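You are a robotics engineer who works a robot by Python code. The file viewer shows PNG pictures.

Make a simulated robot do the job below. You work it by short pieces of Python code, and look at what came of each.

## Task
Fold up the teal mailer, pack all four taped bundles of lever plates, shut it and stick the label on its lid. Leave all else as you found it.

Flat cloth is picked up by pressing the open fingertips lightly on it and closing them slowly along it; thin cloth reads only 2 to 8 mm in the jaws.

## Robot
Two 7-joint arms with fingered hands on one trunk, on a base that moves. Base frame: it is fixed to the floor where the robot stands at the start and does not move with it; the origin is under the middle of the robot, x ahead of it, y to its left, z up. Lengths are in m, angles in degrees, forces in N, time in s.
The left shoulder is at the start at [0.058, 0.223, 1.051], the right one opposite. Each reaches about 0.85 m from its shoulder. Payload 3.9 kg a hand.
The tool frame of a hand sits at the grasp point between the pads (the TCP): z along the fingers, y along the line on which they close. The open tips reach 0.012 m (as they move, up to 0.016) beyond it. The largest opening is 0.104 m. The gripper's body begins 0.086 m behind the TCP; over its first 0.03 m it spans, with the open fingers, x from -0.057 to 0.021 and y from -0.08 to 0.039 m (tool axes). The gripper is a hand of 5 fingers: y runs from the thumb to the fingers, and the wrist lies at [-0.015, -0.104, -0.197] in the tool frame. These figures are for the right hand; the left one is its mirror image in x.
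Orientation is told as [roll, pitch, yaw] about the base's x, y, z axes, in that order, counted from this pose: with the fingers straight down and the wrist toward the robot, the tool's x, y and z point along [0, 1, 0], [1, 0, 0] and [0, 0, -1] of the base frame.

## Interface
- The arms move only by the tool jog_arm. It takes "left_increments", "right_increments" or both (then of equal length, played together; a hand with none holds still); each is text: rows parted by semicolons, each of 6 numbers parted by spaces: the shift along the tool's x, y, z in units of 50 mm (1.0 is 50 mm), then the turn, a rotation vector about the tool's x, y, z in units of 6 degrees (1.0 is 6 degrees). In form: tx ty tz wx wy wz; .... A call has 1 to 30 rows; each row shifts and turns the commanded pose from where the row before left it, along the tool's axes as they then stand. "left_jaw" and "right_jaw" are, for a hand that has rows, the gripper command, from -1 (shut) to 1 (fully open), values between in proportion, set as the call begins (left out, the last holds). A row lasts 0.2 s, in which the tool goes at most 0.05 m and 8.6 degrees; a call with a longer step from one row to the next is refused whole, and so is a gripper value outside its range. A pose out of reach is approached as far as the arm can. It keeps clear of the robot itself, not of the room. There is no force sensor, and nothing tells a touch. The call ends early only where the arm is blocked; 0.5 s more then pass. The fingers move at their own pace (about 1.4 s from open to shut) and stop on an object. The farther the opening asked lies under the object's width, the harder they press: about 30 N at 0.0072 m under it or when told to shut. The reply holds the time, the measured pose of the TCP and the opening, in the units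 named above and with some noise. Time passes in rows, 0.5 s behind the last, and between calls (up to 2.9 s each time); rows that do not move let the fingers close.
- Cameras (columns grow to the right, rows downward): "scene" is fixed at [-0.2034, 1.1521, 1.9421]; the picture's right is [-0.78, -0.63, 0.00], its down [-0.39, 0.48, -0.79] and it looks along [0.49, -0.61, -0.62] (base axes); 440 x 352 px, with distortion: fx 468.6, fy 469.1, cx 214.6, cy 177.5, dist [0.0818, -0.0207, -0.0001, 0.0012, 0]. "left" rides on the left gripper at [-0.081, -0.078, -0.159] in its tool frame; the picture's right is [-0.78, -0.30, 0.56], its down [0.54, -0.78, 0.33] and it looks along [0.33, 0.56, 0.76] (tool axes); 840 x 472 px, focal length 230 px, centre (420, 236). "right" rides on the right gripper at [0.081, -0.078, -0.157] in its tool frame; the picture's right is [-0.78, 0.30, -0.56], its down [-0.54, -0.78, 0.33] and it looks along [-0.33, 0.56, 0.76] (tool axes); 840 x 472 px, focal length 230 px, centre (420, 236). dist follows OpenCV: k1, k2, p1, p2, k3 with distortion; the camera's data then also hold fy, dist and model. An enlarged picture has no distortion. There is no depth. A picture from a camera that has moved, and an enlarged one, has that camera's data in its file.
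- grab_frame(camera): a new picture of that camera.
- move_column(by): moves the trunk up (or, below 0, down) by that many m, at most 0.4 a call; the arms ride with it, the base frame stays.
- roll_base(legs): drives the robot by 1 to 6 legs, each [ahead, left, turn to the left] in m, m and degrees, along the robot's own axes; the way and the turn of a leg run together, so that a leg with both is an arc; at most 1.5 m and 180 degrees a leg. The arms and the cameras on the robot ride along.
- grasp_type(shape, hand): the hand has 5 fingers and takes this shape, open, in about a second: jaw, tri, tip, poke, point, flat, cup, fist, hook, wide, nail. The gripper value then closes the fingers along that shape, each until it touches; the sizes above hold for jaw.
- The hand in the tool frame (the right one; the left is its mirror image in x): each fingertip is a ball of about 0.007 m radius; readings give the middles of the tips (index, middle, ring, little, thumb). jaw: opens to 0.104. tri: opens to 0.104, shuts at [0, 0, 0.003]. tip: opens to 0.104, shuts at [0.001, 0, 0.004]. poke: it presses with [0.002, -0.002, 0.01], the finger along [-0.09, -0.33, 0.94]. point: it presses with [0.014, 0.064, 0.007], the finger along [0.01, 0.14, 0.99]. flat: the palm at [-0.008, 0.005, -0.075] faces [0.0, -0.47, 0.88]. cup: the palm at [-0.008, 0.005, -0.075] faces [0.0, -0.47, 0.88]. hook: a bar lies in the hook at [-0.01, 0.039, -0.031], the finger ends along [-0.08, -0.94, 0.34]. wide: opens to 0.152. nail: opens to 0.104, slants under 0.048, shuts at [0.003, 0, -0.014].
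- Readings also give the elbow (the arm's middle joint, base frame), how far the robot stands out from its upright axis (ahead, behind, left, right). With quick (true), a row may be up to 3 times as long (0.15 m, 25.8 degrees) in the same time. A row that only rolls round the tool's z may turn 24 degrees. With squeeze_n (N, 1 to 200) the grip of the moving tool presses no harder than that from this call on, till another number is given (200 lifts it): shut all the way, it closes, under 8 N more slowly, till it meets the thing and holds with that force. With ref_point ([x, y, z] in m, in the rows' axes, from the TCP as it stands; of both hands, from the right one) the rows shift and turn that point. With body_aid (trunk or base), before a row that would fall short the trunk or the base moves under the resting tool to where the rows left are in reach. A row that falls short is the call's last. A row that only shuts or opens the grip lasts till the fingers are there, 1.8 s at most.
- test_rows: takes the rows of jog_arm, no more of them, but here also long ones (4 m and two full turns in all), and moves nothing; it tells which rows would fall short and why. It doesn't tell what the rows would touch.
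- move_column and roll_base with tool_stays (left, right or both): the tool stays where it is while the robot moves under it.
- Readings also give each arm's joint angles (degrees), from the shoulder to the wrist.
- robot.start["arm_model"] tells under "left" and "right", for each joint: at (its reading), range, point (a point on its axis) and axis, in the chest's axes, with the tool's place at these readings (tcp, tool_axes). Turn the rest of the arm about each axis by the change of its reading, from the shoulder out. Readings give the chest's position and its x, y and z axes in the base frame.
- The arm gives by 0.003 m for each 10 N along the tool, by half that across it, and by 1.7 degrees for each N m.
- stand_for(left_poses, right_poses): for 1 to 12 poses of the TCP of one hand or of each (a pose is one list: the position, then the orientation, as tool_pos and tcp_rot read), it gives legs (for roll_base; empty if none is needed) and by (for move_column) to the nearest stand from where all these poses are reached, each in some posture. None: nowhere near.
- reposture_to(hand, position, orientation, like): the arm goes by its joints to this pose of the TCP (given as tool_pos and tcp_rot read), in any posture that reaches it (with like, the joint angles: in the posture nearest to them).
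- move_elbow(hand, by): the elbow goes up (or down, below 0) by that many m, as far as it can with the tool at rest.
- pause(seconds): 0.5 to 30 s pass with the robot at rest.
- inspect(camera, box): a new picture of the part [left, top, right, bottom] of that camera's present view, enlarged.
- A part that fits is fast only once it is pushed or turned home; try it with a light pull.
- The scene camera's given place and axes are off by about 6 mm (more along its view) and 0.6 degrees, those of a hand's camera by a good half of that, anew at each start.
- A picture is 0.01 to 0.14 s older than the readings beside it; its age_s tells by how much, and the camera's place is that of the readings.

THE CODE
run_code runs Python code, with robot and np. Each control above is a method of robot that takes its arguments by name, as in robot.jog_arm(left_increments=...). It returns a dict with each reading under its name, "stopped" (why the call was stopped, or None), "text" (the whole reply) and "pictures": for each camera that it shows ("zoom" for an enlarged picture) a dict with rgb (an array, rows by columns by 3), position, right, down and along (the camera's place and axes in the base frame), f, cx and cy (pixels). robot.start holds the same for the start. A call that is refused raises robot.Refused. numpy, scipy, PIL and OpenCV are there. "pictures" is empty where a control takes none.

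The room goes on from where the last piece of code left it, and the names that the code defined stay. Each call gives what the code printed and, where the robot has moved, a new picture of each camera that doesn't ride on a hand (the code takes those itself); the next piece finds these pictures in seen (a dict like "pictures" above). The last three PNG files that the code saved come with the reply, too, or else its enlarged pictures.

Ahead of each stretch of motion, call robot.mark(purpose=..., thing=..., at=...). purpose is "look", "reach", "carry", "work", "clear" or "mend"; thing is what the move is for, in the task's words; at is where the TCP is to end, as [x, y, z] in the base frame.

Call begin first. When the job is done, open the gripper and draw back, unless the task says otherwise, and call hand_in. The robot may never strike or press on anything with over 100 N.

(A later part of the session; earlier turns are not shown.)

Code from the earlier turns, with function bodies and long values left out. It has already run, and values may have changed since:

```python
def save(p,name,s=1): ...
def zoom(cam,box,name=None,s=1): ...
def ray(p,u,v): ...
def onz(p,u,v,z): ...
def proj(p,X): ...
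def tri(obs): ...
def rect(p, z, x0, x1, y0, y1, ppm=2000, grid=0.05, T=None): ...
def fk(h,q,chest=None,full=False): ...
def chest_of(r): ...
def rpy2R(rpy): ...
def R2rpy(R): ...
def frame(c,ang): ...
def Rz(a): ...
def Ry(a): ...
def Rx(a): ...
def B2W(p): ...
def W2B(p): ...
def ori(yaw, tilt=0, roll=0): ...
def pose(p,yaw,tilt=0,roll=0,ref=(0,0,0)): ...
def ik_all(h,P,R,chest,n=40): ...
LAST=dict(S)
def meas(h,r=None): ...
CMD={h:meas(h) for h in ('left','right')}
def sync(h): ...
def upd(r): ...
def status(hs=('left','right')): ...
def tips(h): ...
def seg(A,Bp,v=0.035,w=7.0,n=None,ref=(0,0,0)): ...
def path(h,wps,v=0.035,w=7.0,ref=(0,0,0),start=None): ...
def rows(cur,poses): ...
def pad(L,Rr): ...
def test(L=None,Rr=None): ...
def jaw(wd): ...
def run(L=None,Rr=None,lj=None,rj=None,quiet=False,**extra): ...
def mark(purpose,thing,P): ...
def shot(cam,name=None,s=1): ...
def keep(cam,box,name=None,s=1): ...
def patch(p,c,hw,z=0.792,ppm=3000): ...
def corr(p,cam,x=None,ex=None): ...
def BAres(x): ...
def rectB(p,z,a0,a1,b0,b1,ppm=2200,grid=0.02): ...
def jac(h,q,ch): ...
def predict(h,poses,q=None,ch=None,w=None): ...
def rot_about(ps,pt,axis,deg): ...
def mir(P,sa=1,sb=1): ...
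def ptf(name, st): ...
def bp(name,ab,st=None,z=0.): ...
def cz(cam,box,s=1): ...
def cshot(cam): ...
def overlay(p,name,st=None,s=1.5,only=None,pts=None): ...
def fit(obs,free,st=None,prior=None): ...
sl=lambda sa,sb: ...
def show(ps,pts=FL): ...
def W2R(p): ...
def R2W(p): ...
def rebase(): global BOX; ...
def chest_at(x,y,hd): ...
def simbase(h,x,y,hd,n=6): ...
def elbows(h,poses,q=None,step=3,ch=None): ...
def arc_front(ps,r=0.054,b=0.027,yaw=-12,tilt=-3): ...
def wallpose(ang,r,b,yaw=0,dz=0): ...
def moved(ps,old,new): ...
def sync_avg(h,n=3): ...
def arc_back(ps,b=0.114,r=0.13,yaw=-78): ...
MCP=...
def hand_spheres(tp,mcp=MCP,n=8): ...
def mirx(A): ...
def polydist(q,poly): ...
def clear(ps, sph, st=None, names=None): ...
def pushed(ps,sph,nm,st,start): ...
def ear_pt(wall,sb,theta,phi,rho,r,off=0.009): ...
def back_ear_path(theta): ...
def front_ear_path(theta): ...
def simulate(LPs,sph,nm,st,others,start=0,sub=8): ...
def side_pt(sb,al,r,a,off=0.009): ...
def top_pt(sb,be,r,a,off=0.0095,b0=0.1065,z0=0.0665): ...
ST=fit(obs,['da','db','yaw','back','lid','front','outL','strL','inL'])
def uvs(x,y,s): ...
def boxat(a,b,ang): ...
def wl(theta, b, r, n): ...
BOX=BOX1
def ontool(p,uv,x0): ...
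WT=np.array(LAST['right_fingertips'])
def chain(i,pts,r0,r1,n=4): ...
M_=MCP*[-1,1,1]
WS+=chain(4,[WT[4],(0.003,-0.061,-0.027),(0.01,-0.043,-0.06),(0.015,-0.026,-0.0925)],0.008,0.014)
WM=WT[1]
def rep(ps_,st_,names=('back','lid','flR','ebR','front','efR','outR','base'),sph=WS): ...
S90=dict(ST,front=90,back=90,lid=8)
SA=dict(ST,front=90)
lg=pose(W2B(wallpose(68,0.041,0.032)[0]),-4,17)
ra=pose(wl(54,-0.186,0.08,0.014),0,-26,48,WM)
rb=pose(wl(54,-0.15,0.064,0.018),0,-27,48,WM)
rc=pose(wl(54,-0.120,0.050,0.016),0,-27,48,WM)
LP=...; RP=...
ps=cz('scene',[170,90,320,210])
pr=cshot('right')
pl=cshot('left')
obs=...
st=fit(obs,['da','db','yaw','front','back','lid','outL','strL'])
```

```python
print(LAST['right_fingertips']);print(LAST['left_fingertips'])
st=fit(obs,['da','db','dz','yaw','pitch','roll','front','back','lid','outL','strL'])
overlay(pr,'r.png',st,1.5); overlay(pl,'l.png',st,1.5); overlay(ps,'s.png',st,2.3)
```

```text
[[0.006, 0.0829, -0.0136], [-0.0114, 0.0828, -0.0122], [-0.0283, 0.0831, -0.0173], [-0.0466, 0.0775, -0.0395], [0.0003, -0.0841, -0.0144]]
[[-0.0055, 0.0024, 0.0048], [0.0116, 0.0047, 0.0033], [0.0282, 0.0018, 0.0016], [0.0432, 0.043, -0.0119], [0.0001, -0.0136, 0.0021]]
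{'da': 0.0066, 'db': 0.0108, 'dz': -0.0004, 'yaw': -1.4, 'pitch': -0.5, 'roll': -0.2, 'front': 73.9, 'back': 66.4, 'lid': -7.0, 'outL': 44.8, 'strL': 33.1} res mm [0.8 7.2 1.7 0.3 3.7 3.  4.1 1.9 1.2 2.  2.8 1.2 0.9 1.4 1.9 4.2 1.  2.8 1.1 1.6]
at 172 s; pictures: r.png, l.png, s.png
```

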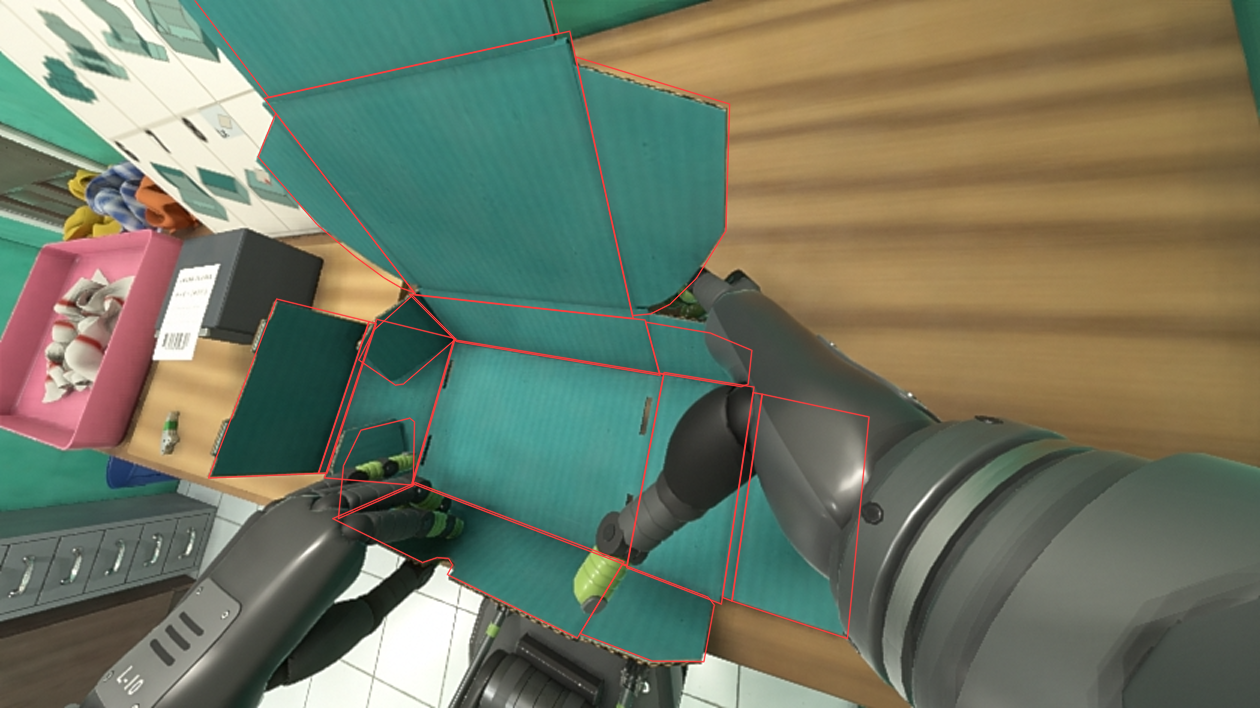

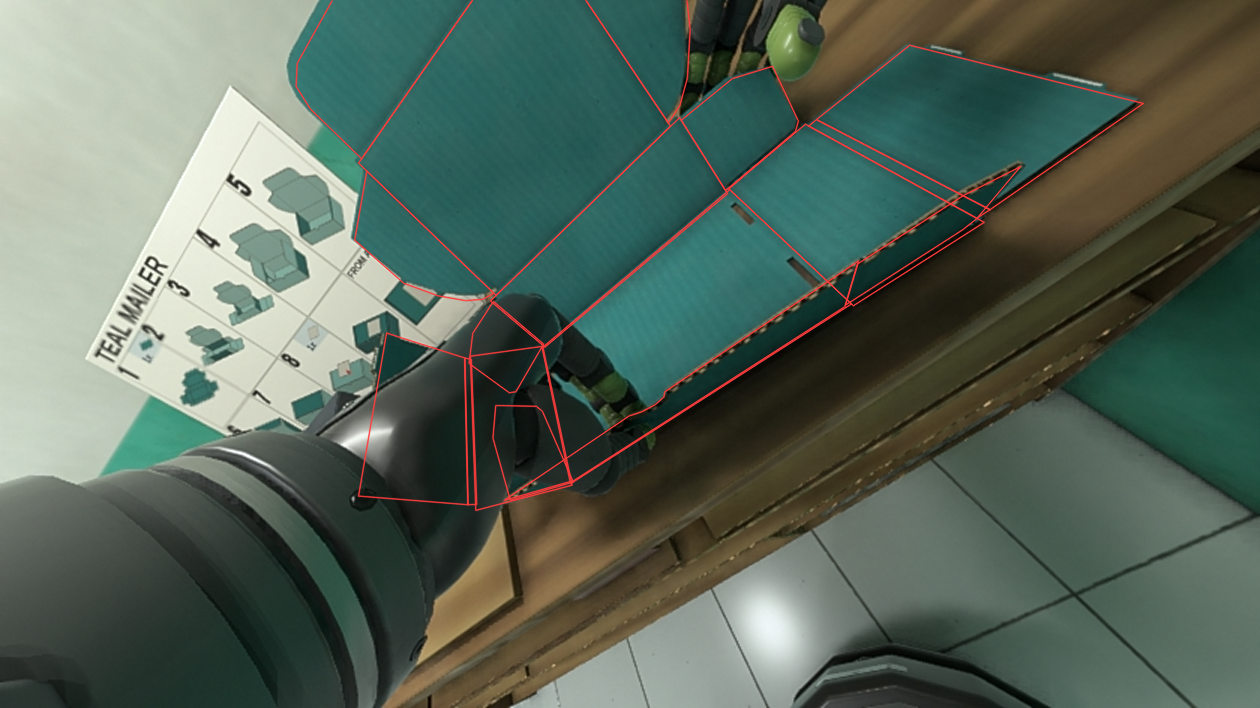

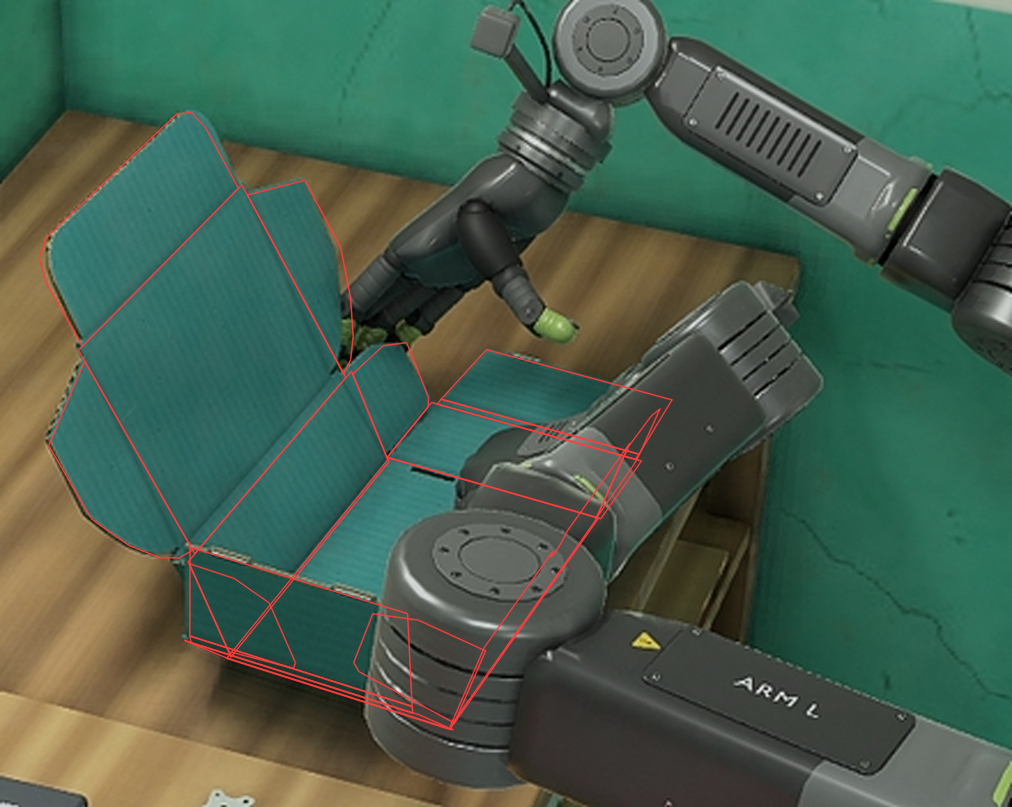

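```python
ST.update(st);ST.update(db=0.0095,dz=0,pitch=0,roll=0,back=56,lid=7);rebase()
WT=np.array(LAST['right_fingertips']);WM=WT[1]
WS=[]
for i in range(4): WS+=chain(i,[WT[i],WT[i]+[0.001,-0.001,-0.0155],WT[i]*0.5+M_[i]*0.5+[0,0.014,-0.006],M_[i]],0.007,0.0095)
WS+=chain(4,[WT[4],(0.003,-0.062,-0.028),(0.01,-0.043,-0.06),(0.015,-0.026,-0.0925)],0.008,0.014)
tl_=tips('left');print(tl_.round(4),W2B(CMD['left'][0]))
mid=(tl_[:3].mean(0)+tl_[4])/2
d=np.array([-0.0685-mid[0],0,-0.001])
l1=(CMD['left'][0]+Rz(BOX['ang'])@d,ori(-3,0))
LP=seg(CMD['left'],l1,n=5)
RP=[pose(wl(th,b_,r_,0.0083),yw,t_,ro,WM) for th,b_,r_,yw,t_,ro in ((56,-0.116,0.049,0,-26,48),(63,-0.111,0.048,0,-25,48),(71,-0.107,0.046,0,-23,49),(79,-0.104,0.044,-1,-21,50),(86,-0.102,0.042,-1,-19,51),(90,-0.101,0.040,-1,-16,52),(90,-0.101,0.040,-1,-13,52),(90,-0.101,0.040,-1,-10,52))]
for p_ in RP[-3:]: show(p_,WT);rep(p_,S90)
if test(LP,RP):
    mark('work','front and back walls of the mailer',RP[-1][0])
    run(LP,RP)
print(tips('left').round(4));print(tips('right').round(4))
ST.update(front=90,back=90,lid=7,ebL=88,efL=88)
ps=cz('scene',[170,90,320,210]); pr=cshot('right'); pl=cshot('left')
overlay(ps,'s.png',ST,2.3); overlay(pr,'r.png',ST,1.5); overlay(pl,'l.png',ST,1.5)
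```

```text
box in room [-0.032   0.0953  0.    ] -5.3
[[-0.0769  0.0159  0.037 ]
 [-0.0739  0.0329  0.0385]
 [-0.0761  0.0496  0.0402]
 [-0.0347  0.0627  0.0549]
 [-0.0927  0.0222  0.0392]] [-0.0766  0.0206  0.039 ]
[[0.082, -0.091, 0.055], [0.078, -0.101, 0.041], [0.075, -0.115, 0.031], [0.069, -0.144, 0.032], [-0.08, -0.093, 0.097]]
zmin 0.023 {'back': (np.float64(-3.3), 1, -1), 'lid': (np.float64(5.7), 0, -1), 'flR': (np.float64(-9.1), 0, -1), 'ebR': (np.float64(-9.2), 2, 1)}
[[0.081, -0.091, 0.055], [0.078, -0.101, 0.041], [0.076, -0.115, 0.031], [0.069, -0.144, 0.032], [-0.082, -0.093, 0.089]]
zmin 0.023 {'back': (np.float64(-3.3), 1, -1), 'lid': (np.float64(4.5), 0, -1), 'flR': (np.float64(-8.5), 0, 1), 'ebR': (np.float64(-8.8), 2, 1)}
[[0.081, -0.091, 0.055], [0.078, -0.101, 0.041], [0.076, -0.115, 0.031], [0.07, -0.144, 0.031], [-0.085, -0.093, 0.08]]
zmin 0.022 {'back': (np.float64(-3.4), 1, -1), 'lid': (np.float64(3.4), 0, -1), 'flR': (np.float64(-6.0), 0, 1), 'ebR': (np.float64(-8.9), 1, -1), 'front': (np.float64(4.9), 4, -1), 'efR': (np.float64(10.0), 4, -1)}
TEST: every row is in reach
left box [-0.0621  0.0214  0.0411] err mm [-1.1  0.9  3.1] deg [0.  0.1 0.2] w 0.0021 jaw q [103.8, 4.7, -96.9, 91.9, 56.8, -83.5, 92.6] elbow u,v,z 0.45 0.14 1.0706
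right box [-0.0026 -0.0846  0.0581] err mm [ 0.6 -1.7  1.3] deg [-0.1 -0.4 -0.8] w 0.1519 wide q [51.7, 38.8, -22.5, 87.9, 79.2, -69.4, 38.9] elbow u,v,z 0.21 -0.49 0.8729
stopped None t 174.2 base [0.0384, -0.0137, 8.1] chest [0.0606, -0.0134, 1.0563]
[[-0.0603  0.0142  0.0366]
 [-0.0596  0.031   0.0401]
 [-0.0614  0.0485  0.0408]
 [-0.0253  0.0619  0.0535]
 [-0.0728  0.0206  0.0394]]
[[ 0.083  -0.0982  0.0581]
 [ 0.0783 -0.1038  0.0429]
 [ 0.0771 -0.1182  0.0326]
 [ 0.0687 -0.1433  0.0327]
 [-0.0843 -0.0932  0.0811]]
at 174 s; pictures: scene, s.png, r.png, l.png
```

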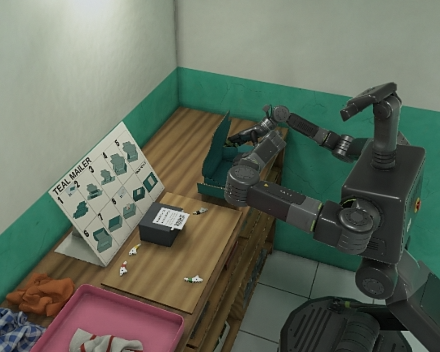

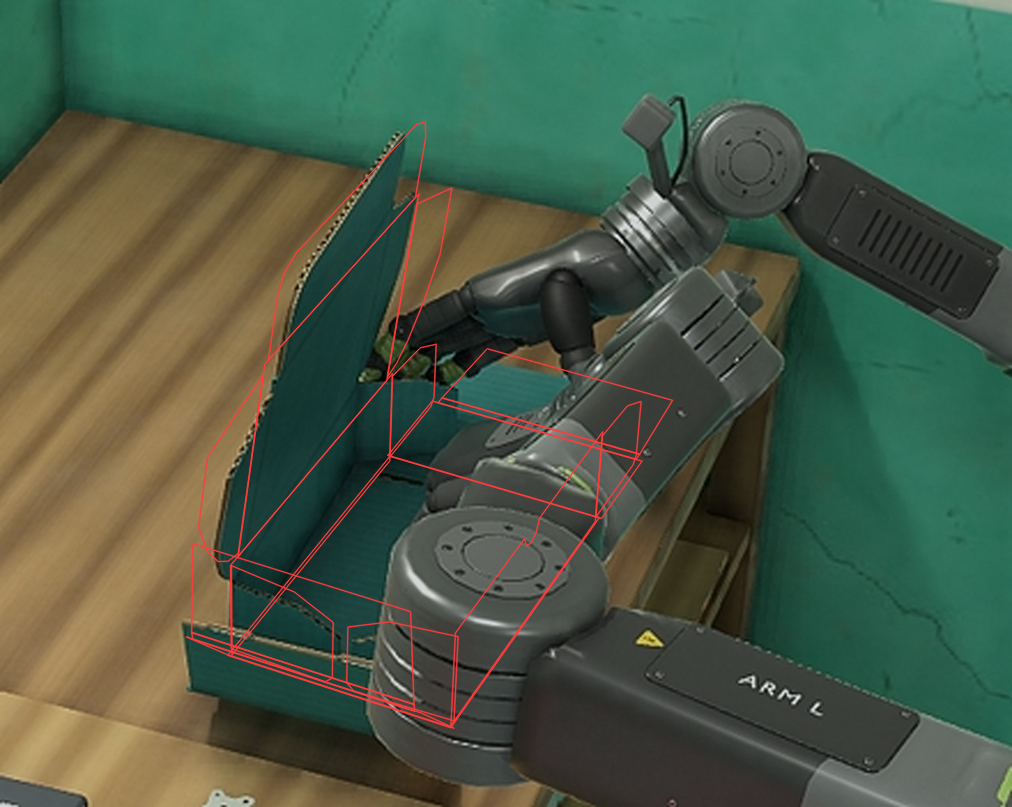

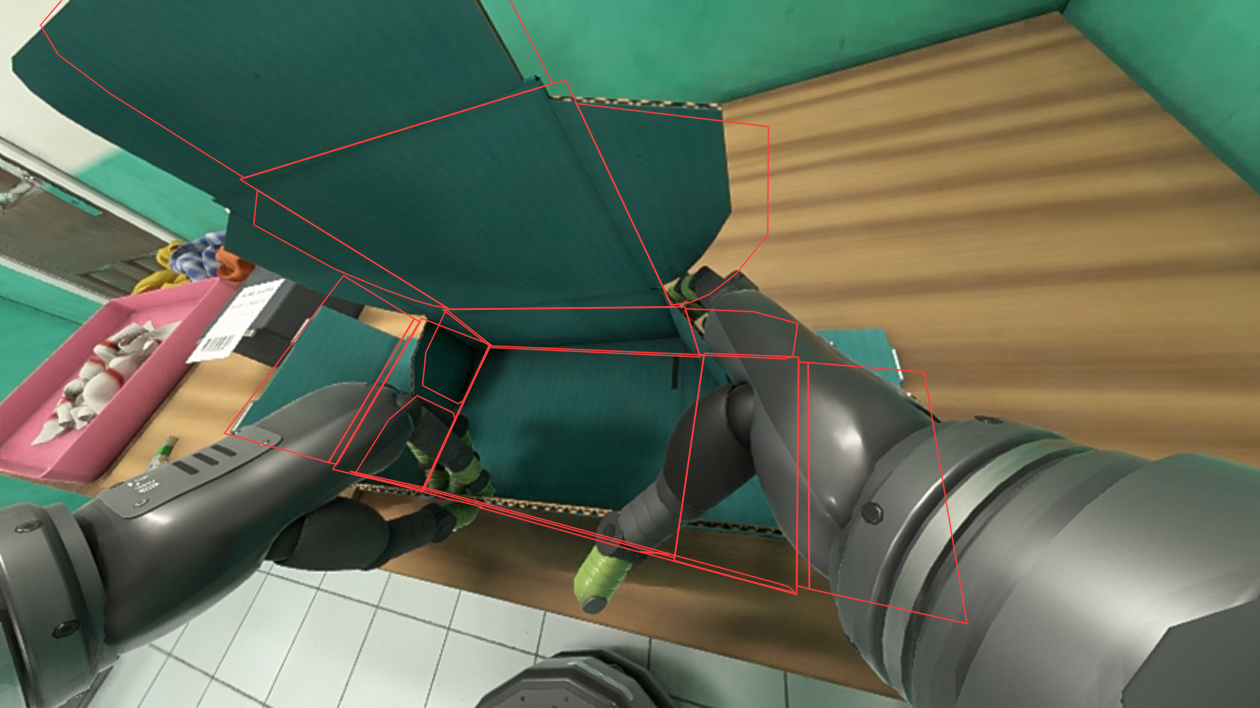

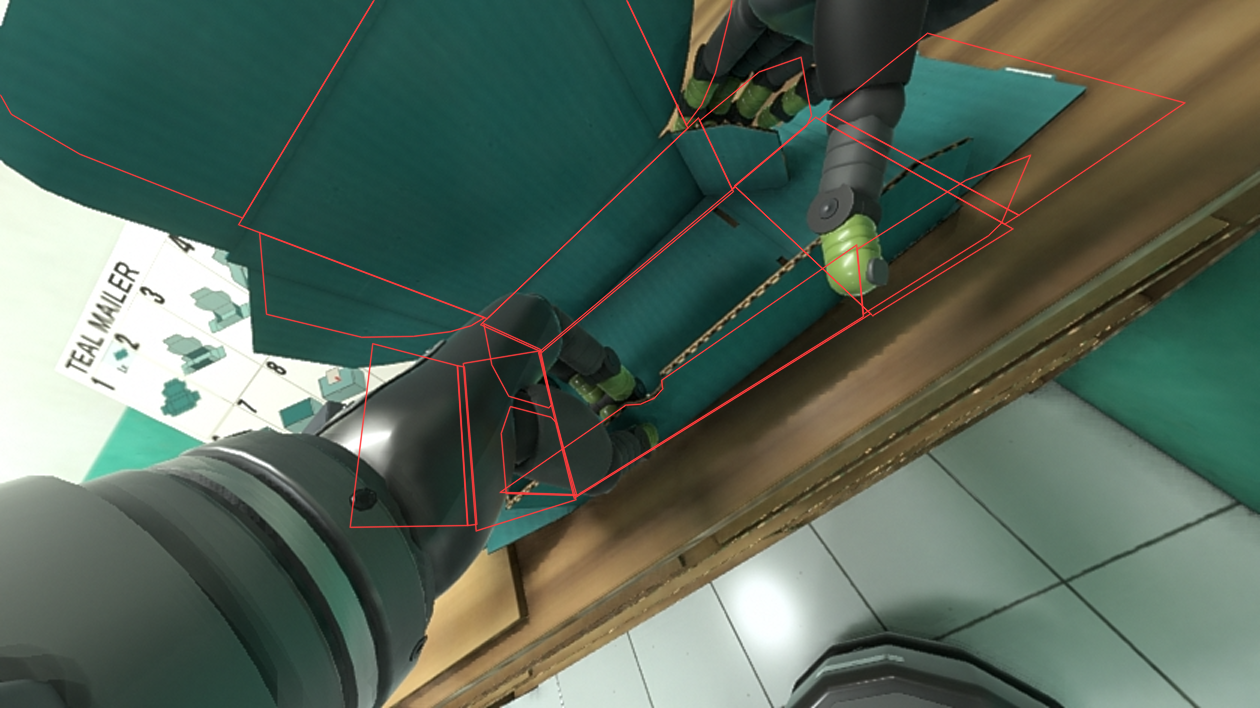

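```python
zl=cz('left',[400,40,680,220]); save(zl,'zl.png',1.3)
zs=cz('scene',[190,160,260,205]); save(zs,'zs.png',1.3)
zr=cz('right',[130,140,530,380]); save(zr,'zr.png',1.3)
print(zl['rgb'].shape,zs['rgb'].shape,zr['rgb'].shape)
```

```text
(472, 840, 3) (351, 440, 3) (472, 840, 3)
at 174 s; pictures: zl.png, zs.png, zr.png
```

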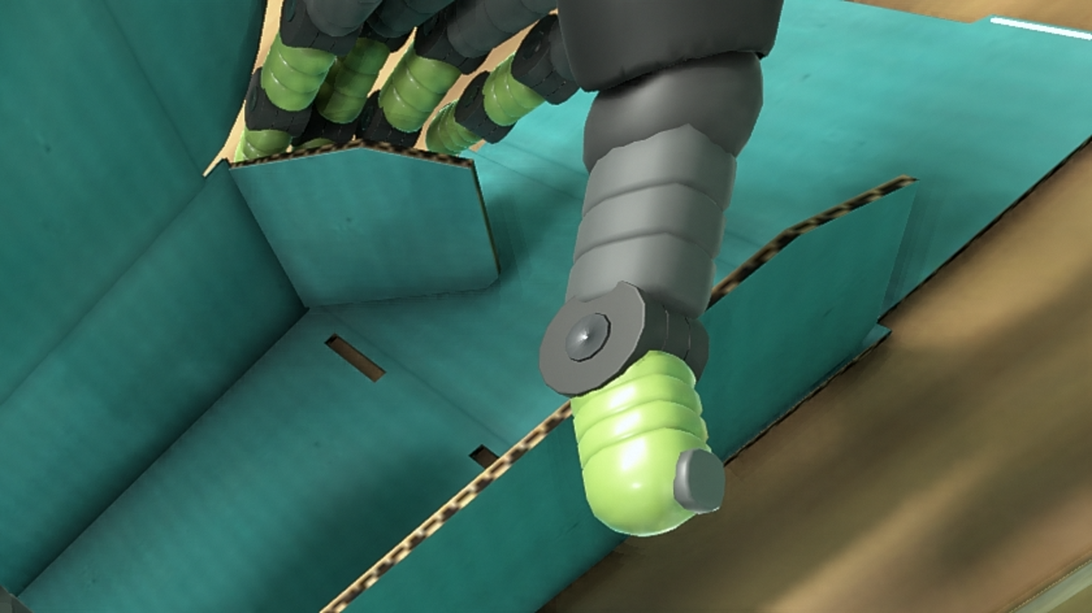

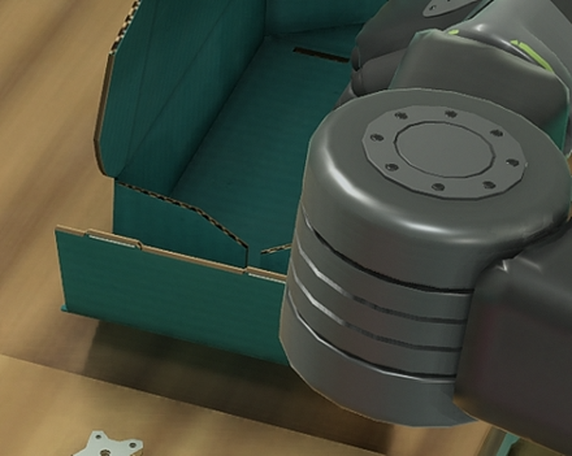

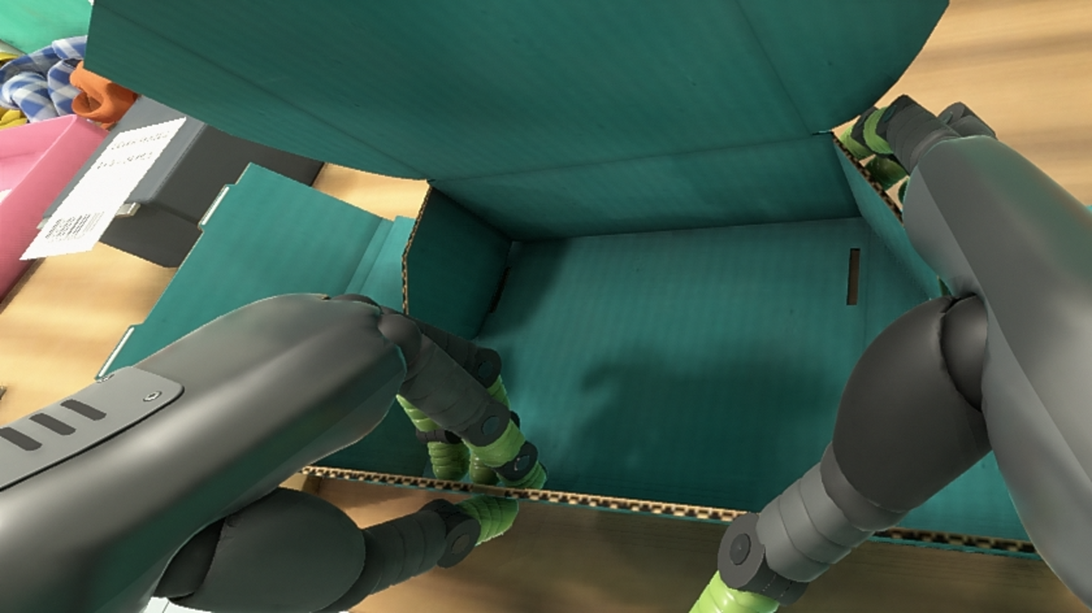

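```python
obs=[(zl,'base',(0.0368,-0.1018),uvs(355,358,1.3)),(zl,'back',(0.1325,-0.1055),uvs(231,165,1.3)),(zl,'base',(0.0695,-0.1055),uvs(308,307,1.3)),(zl,'ebR',(0.117,-0.1705),uvs(471,163,1.3)),(zl,'efR',(-0.117,-0.1705),uvs(914,179,1.3)),
(zr,'base',(0.0368,-0.1018),uvs(853,276,1.3)),(zr,'back',(0.1325,0.1055),uvs(431,185,1.3)),(zr,'base',(0.0695,0.1055),uvs(512,241,1.3)),(zr,'back',(0.1325,-0.1055),uvs(833,137,1.3)),(zr,'inL',(0.064,0.2445),uvs(249,164,1.3)),(zr,'outL',(0.071,0.1745),uvs(397,217,1.3)),
(zs,'ebL',(0.117,0.1705),uvs(246,246,1.3)),(zs,'back',(0.1325,0.1055),uvs(117,182,1.3)),(zs,'inL',(0.064,0.2445),uvs(55,227,1.3)),(zs,'outL',(0.071,0.1745),uvs(62,309,1.3)),(zs,'efL',(-0.117,0.1705),uvs(262,252,1.3)),(zs,'base',(0.0368,-0.1018),uvs(322,54,1.3)),
(pl,'inR',(-0.064,-0.2445),uvs(1086,88,1.5)),(pl,'front',(-0.125,0),uvs(648,395,1.5)),(pr,'inR',(0.064,-0.2445),uvs(884,328,1.5)),(pr,'flR',(0.243,-0.1535),uvs(721,106,1.5)),(pr,'lid',(0.27,-0.0975),uvs(542,79,1.5)),(pl,'flL',(0.243,0.1535),uvs(253,351,1.5))]
st=fit(obs,['da','db','yaw','front','back','lid','outL','strL','ebL','efL','ebR','flR'],dict(ST,outL=20,ebR=50))
overlay(pr,'r.png',st,1.5); overlay(pl,'l.png',st,1.5); overlay(ps,'s.png',st,2.3)
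```

```text
{'da': 0.0043, 'db': 0.0085, 'yaw': 6.2, 'front': 87.9, 'back': 91.5, 'lid': 7.5, 'outL': 29.8, 'strL': 32.9, 'ebL': 88.1, 'efL': 82.7, 'ebR': 54.1, 'flR': -2.3} res mm [1.6 1.6 1.3 1.2 1.4 0.8 0.8 1.  0.8 1.  0.8 0.2 1.3 0.3 1.1 0.4 1.3 3.3 1.4 1.6 0.7 1.7 2.6]
at 174 s; pictures: r.png, l.png, s.png
```

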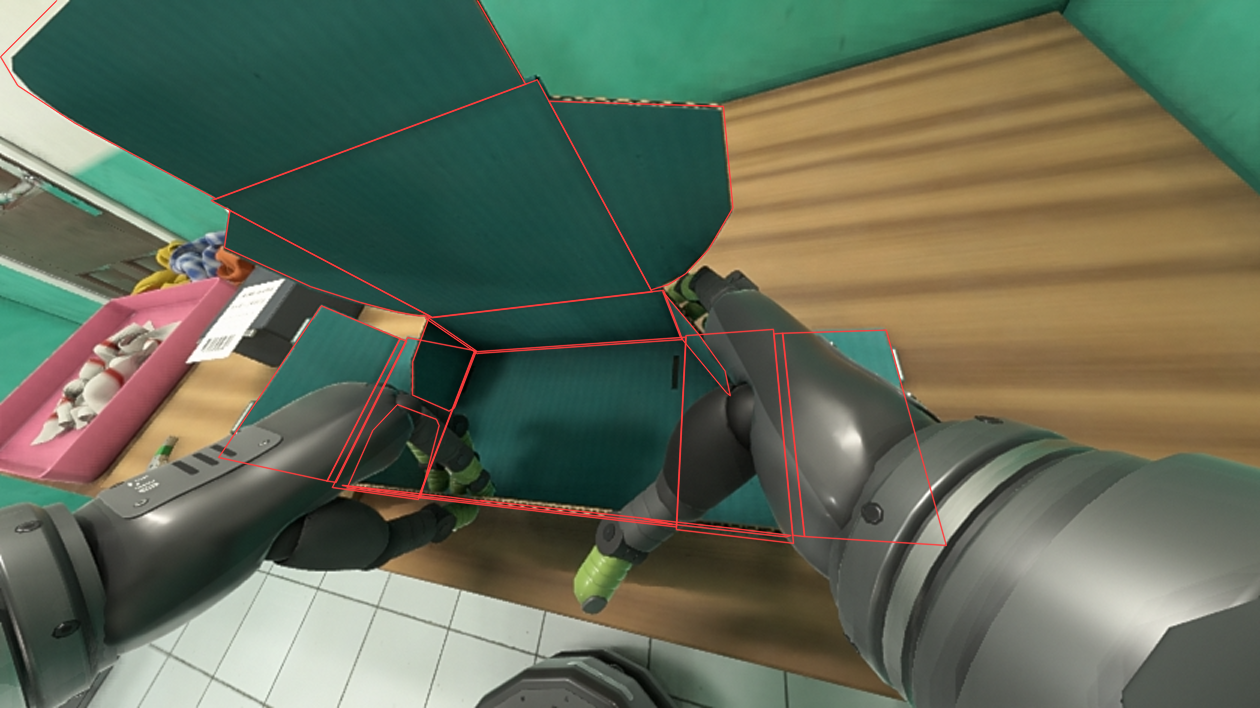

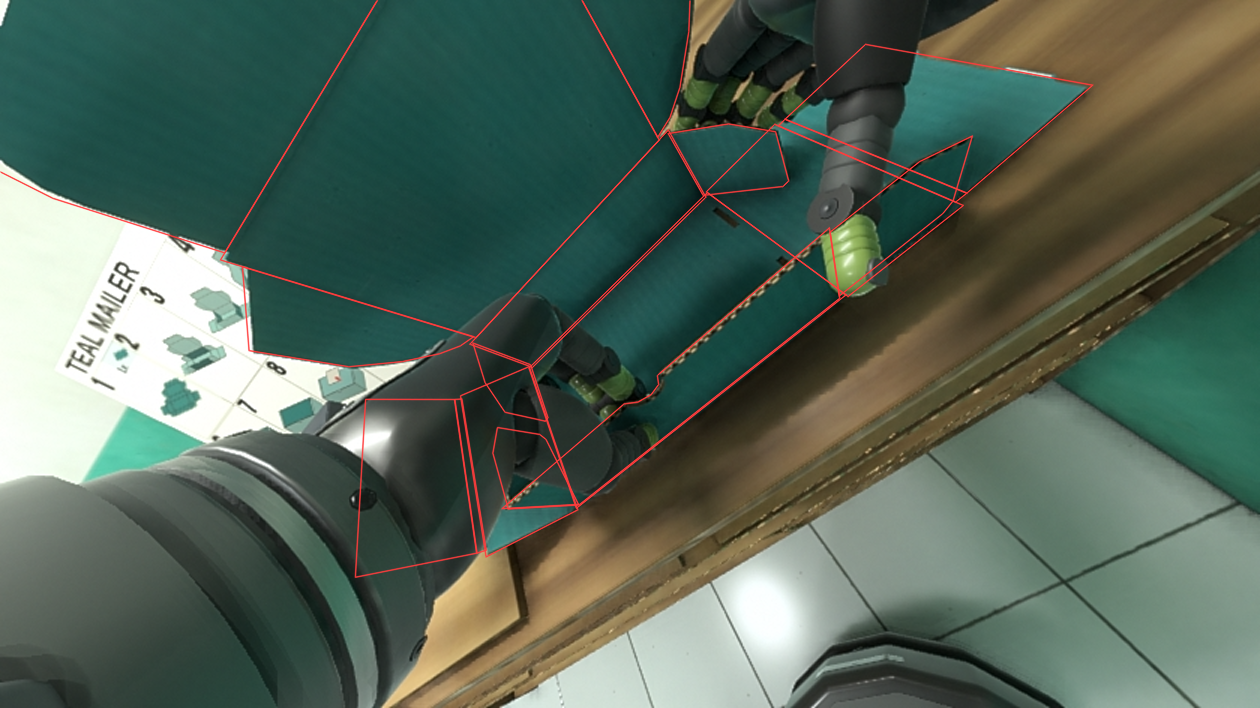

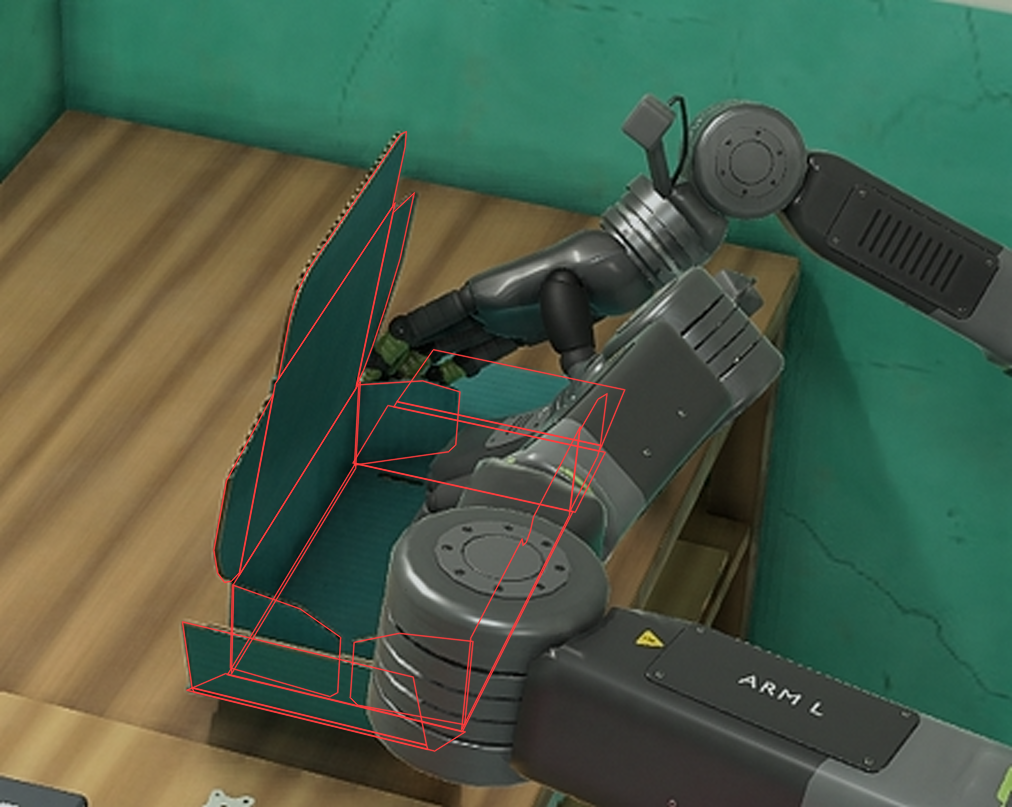

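```python
ST.update(st);rebase()
print(tips('right').round(4),tips('left').round(4))
P,R=meas('right')
X,e=tri([(zl,*uvs(588,335,1.3)),(zr,*uvs(741,548,1.3))]);print('IP cap',(R.T@(X-P)).round(4),W2B(X).round(4),e)
WTn=np.array(LAST['right_fingertips']);print(WTn)
it=W2B(CMD['right'][0]+CMD['right'][1]@WT[0]);print('cmd index',it)
def thumbc(ps_,st_):
    c=clear(ps_,[s for s in chain(4,[WT[4],(0.003,-0.062,-0.028),(0.01,-0.043,-0.06)],0.008,0.012,10)],st_,['front','efR'])
    return {k_:(round(v[0]*1000,1),v[3][:3].round(4).tolist()) for k_,v in c.items()}
rep(CMD['right'],ST);print(thumbc(CMD['right'],ST))
for yw,t_,ro in [(-7.2,-10,52),(-16,-8,45),(-16,-6,45),(-16,-4,45),(-19,-5,43)]:
    f=pose(it,yw,t_,ro,WT[0]);show(f,WT);rep(f,ST);print(thumbc(f,ST))
```

```text
box in room [-0.027   0.1033  0.    ] 0.9
[[ 0.0666 -0.1146  0.0581]
 [ 0.0613 -0.1197  0.0429]
 [ 0.0586 -0.1338  0.0326]
 [ 0.0475 -0.1579  0.0327]
 [-0.0991 -0.0914  0.0811]] [[-0.0636  0.0128  0.0366]
 [-0.0611  0.0294  0.0401]
 [-0.061   0.047   0.0408]
 [-0.0236  0.0563  0.0535]
 [-0.0754  0.0204  0.0394]]
IP cap [ 0.007  -0.065  -0.0273] [-0.0791 -0.1004  0.091 ] [0.0006, 0.0006]
[[ 0.0046  0.0847 -0.0174]
 [-0.0114  0.0828 -0.0122]
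 [-0.0283  0.0838 -0.0172]
 [-0.0449  0.0763 -0.0365]
 [ 0.0003 -0.0841 -0.0144]]
cmd index [ 0.065  -0.1076  0.0553]
zmin 0.022 {'back': (np.float64(-4.5), 0, 1), 'lid': (np.float64(6.9), 0, 1), 'flR': (np.float64(1.3), 0, 1), 'ebR': (np.float64(-8.1), 0, 1), 'front': (np.float64(8.1), 4, -1), 'efR': (np.float64(11.3), 4, -1)}
{'front': (np.float64(9.1), [-0.1554, -0.1029, -0.0045]), 'efR': (np.float64(12.2), [-0.1554, -0.1029, -0.0045])}
[[0.065, -0.108, 0.055], [0.061, -0.117, 0.041], [0.058, -0.131, 0.031], [0.049, -0.159, 0.031], [-0.099, -0.091, 0.08]]
zmin 0.022 {'back': (np.float64(-4.5), 0, 1), 'lid': (np.float64(6.9), 0, 1), 'flR': (np.float64(1.3), 0, 1), 'ebR': (np.float64(-8.1), 0, 1), 'front': (np.float64(8.1), 4, -1), 'efR': (np.float64(11.3), 4, -1)}
{'front': (np.float64(9.1), [-0.1554, -0.1029, -0.0045]), 'efR': (np.float64(12.2), [-0.1554, -0.1029, -0.0045])}
[[0.065, -0.108, 0.055], [0.06, -0.118, 0.042], [0.055, -0.133, 0.034], [0.042, -0.159, 0.037], [-0.096, -0.066, 0.075]]
zmin 0.025 {'back': (np.float64(-4.5), 0, 1), 'lid': (np.float64(6.8), 0, 1), 'flR': (np.float64(0.3), 0, 1), 'ebR': (np.float64(-8.1), 0, 1), 'front': (np.float64(4.1), 4, -1)}
{'front': (np.float64(5.3), [-0.1511, -0.0788, -0.0048]), 'efR': (np.float64(20.2), [-0.1567, -0.0848, 0.0008])}
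[[0.065, -0.108, 0.055], [0.06, -0.118, 0.042], [0.056, -0.133, 0.034], [0.043, -0.159, 0.037], [-0.096, -0.066, 0.069]]
zmin 0.025 {'back': (np.float64(-4.5), 0, 1), 'lid': (np.float64(6.8), 0, 1), 'flR': (np.float64(0.4), 0, 1), 'ebR': (np.float64(-8.1), 0, 1), 'front': (np.float64(-0.3), 4, -1)}
{'front': (np.float64(0.8), [-0.1469, -0.0799, -0.0038]), 'efR': (np.float64(16.9), [-0.1519, -0.0845, -0.0004])}
[[0.065, -0.108, 0.055], [0.061, -0.118, 0.042], [0.056, -0.133, 0.034], [0.043, -0.159, 0.037], [-0.097, -0.066, 0.064]]
zmin 0.025 {'back': (np.float64(-4.5), 0, 1), 'lid': (np.float64(6.8), 0, 1), 'flR': (np.float64(0.6), 0, 1), 'ebR': (np.float64(-8.1), 0, 1), 'front': (np.float64(-4.6), 4, -1)}
{'front': (np.float64(-3.3), [-0.142, -0.0797, -0.0046]), 'efR': (np.float64(13.7), [-0.1496, -0.0866, 0.0002])}
[[0.065, -0.108, 0.055], [0.06, -0.118, 0.043], [0.054, -0.133, 0.035], [0.04, -0.158, 0.039], [-0.094, -0.058, 0.067]]
zmin 0.025 {'back': (np.float64(-4.5), 0, 1), 'lid': (np.float64(6.7), 0, 1), 'flR': (np.float64(0.2), 0, 1), 'ebR': (np.float64(-8.1), 0, 1), 'front': (np.float64(-2.7), 4, -1)}
{'front': (np.float64(-1.6), [-0.1448, -0.0722, -0.0024]), 'efR': (np.float64(21.3), [-0.1551, -0.0813, 0.0039])}
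at 174 s; pictures: none, as the robot has not moved
```

```python
it2=np.array([0.066,-0.111,0.055])
RP=path('right',[pose(it2,-15,-8.5,46,WT[0])],w=4,ref=WT[0])+[pose(it2,-16,t_,45,WT[0]) for t_ in (-6.5,-5,-3.5)]
if test(None,RP):
    mark('work','front and back walls of the mailer',RP[-1][0])
    run(None,RP)
print(tips('right').round(4),np.array(LAST['right_fingertips']));status(['left'])
show(CMD['right'],WT)
ps=cz('scene',[170,90,320,210]); pr=cshot('right'); pl=cshot('left')
zl=cz('left',[400,40,680,220]); save(zl,'zl.png',1.3)
overlay(pr,'r.png',ST,1.5); overlay(pl,'l.png',ST,1.5)
```

```text
TEST: every row is in reach
right box [-0.0122 -0.0845  0.0502] err mm [ 0.7 -1.7  4. ] deg [-0.1 -0.3 -0.7] w 0.1515 wide q [48.6, 40.2, -25.2, 98.4, 63.2, -63.6, 50.7] elbow u,v,z 0.19 -0.49 0.8645
stopped None t 176.0 base [0.0384, -0.0137, 8.0] chest [0.0605, -0.0136, 1.0563]
[[ 0.0658 -0.1135  0.0596]
 [ 0.0622 -0.1243  0.0461]
 [ 0.0583 -0.1393  0.0377]
 [ 0.0439 -0.1615  0.04  ]
 [-0.0947 -0.07    0.0665]] [[ 0.0062  0.0824 -0.0136]
 [-0.0114  0.0828 -0.0122]
 [-0.0283  0.0838 -0.0172]
 [-0.0449  0.0763 -0.0365]
 [ 0.0012 -0.084  -0.0152]]
left box [-0.0645  0.0199  0.041 ] err mm [-1.   0.8  3. ] deg [0.  0.1 0.2] w 0.0028 jaw q [103.8, 4.7, -96.9, 91.9, 56.8, -83.5, 92.6] elbow u,v,z 0.45 0.14 1.0706
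stopped None t 176.0 base [0.0384, -0.0137, 8.0] chest [0.0605, -0.0136, 1.0563]
[[0.066, -0.111, 0.055], [0.062, -0.122, 0.042], [0.058, -0.137, 0.033], [0.044, -0.163, 0.036], [-0.096, -0.069, 0.062]]
at 176 s; pictures: scene, zl.png, r.png, l.png
```

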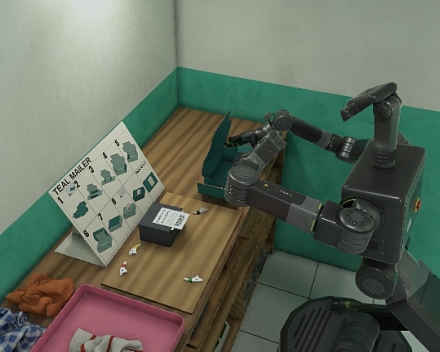

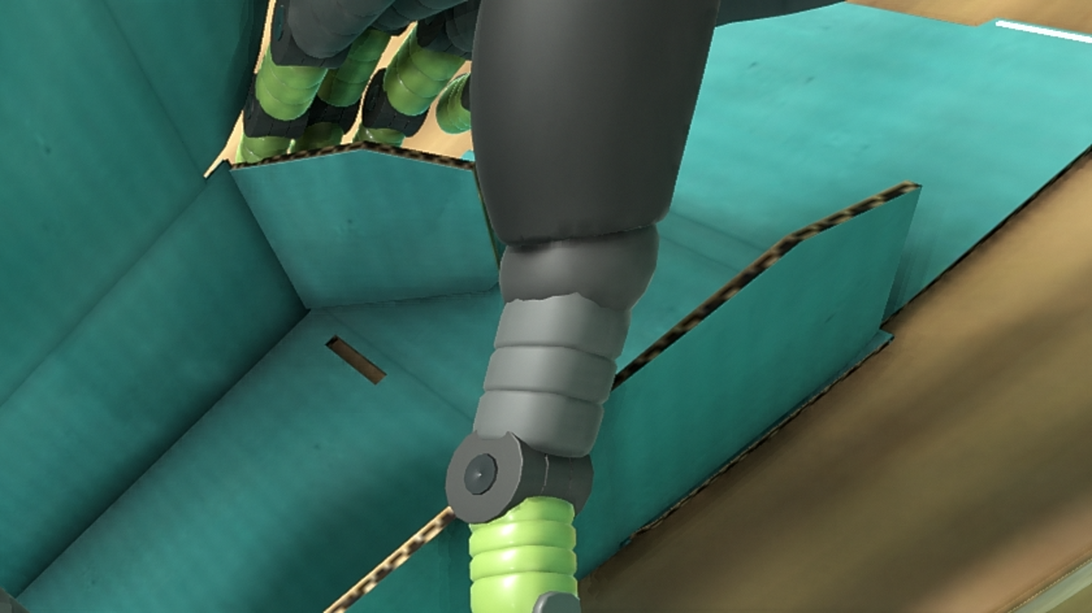

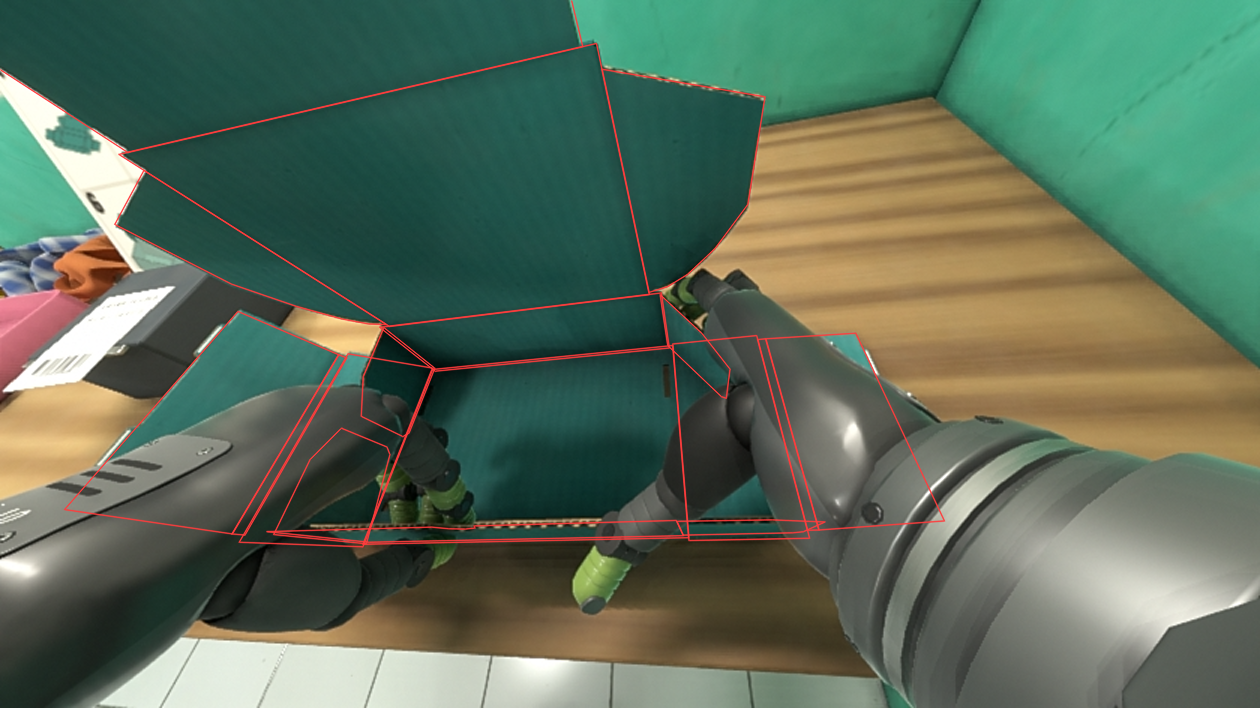

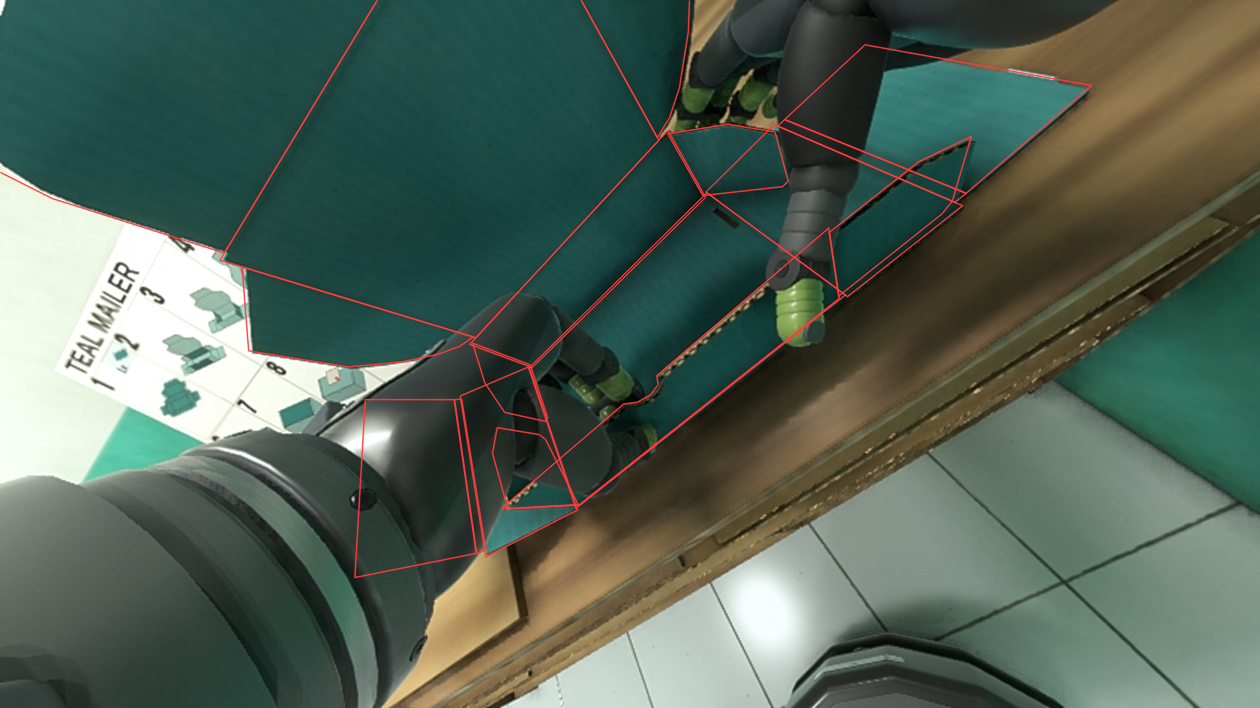

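```python
WD=0.047
FT=np.array([0.0112,0.0303,0.0043]);TT=np.array([0.0002,-0.0322,0.0025])
r1=(CMD['right'][0]+[0,0,-0.003],CMD['right'][1])
c=CMD['left']
W0=pose((-0.028,0.216,0.132),-80,15,0,FT)
W1=pose((-0.028,0.214,0.083),-84,20,0,FT)
LP=[c,c,c]+path('left',[pose((-0.068,0.035,0.095),-10,3),pose((-0.062,0.12,0.135),-42,8),W0],v=0.03,w=7.5)
LP+=seg(W0,W1,n=2)
RP=[r1]
Q=elbows('left',LP+[pose((-0.02,0.135,0.088),-84,37,0,FT),pose((-0.028,0.118,0.049),-87,42,0,TT),pose((-0.028,0.118,0.042),-90,0,0,TT)],step=2)
print('bundle',W2B(onz(zs,*uvs(107,447,1.3),0.815)).round(3))
if test(LP,RP):
    mark('reach','left side wall of the mailer',W1[0])
    run(LP,RP,lj=jaw(WD))
print(tips('right').round(4));print(tips('left').round(4),LAST['left_fingertips'])
ps=cz('scene',[170,90,320,210]); pr=cshot('right'); pl=cshot('left')
overlay(ps,'s.png',ST,2.3); overlay(pr,'r.png',ST,1.5); overlay(pl,'l.png',ST,1.5)
```

```text
l 0 [103.   4. -97.  91.  57. -83.  92.] elbow uvz 0.45 0.13 1.07 wrist 0.44 -0.17 1.04
l 2 [103.   4. -97.  91.  57. -83.  92.] elbow uvz 0.45 0.13 1.07 wrist 0.44 -0.17 1.04
l 4 [109.   8. -94.  97.  59. -86.  91.] elbow uvz 0.45 0.15 1.1 wrist 0.43 -0.15 1.09
l 6 [110.  19. -93. 106.  58. -78.  80.] elbow uvz 0.45 0.22 1.11 wrist 0.43 -0.09 1.1
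l 8 [110.  29. -91. 112.  61. -68.  65.] elbow uvz 0.44 0.28 1.11 wrist 0.45 -0.03 1.11
l 10 [109.  40. -90. 114.  69. -57.  45.] elbow uvz 0.42 0.33 1.09 wrist 0.47 0.04 1.11
l 12 [107.  50. -89. 113.  84. -47.  18.] elbow uvz 0.39 0.38 1.08 wrist 0.5 0.1 1.1
l 14 [102.  56. -85. 108. 106. -47. -16.] elbow uvz 0.37 0.41 1.06 wrist 0.53 0.16 1.1
l 16 [ 94.  59. -82. 103. 119. -47. -38.] elbow uvz 0.36 0.42 1.04 wrist 0.55 0.19 1.06
l 18 [ 77.  50. -73.  98. 133. -32. -61.] elbow uvz 0.37 0.39 0.97 wrist 0.56 0.15 0.97
l 20 [ 110.   22. -109.   80.  123.  -45.  -35.] elbow uvz 0.45 0.24 1.1 wrist 0.59 -0.02 1.04
bundle [0.026 0.222 0.015]
TEST: every row is in reach
left box [-0.0427  0.2449  0.078 ] err mm [-0.4  2.3  1.3] deg [-0.   0.1  0.2] w 0.0476 jaw q [88.3, 59.3, -78.7, 102.6, 121.4, -46.1, -45.4] elbow u,v,z 0.35 0.42 1.0144
right box [-0.0155 -0.0816  0.0471] err mm [-2.6  1.2  3.9] deg [-0.1  0.   0.2] w 0.1518 wide q [48.5, 40.2, -25.3, 98.5, 63.9, -63.8, 49.9] elbow u,v,z 0.19 -0.48 0.8607
stopped None t 180.8 base [0.0384, -0.0137, 8.1] chest [0.0602, -0.0099, 1.0548]
[[ 0.063  -0.1093  0.0561]
 [ 0.0595 -0.1202  0.0426]
 [ 0.0557 -0.1353  0.0342]
 [ 0.0417 -0.1599  0.0362]
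 [-0.0984 -0.0691  0.063 ]]
[[-0.0449  0.2137  0.0844]
 [-0.0286  0.2157  0.085 ]
 [-0.0125  0.2186  0.0882]
 [ 0.0021  0.2231  0.1005]
 [-0.0469  0.2736  0.0648]] [[-0.0056, 0.0311, 0.0045], [0.0108, 0.0311, 0.0038], [0.0271, 0.0311, 0.0004], [0.0421, 0.0326, -0.0121], [-0.0011, -0.0318, 0.0025]]
at 181 s; pictures: scene, s.png, r.png, l.png
```

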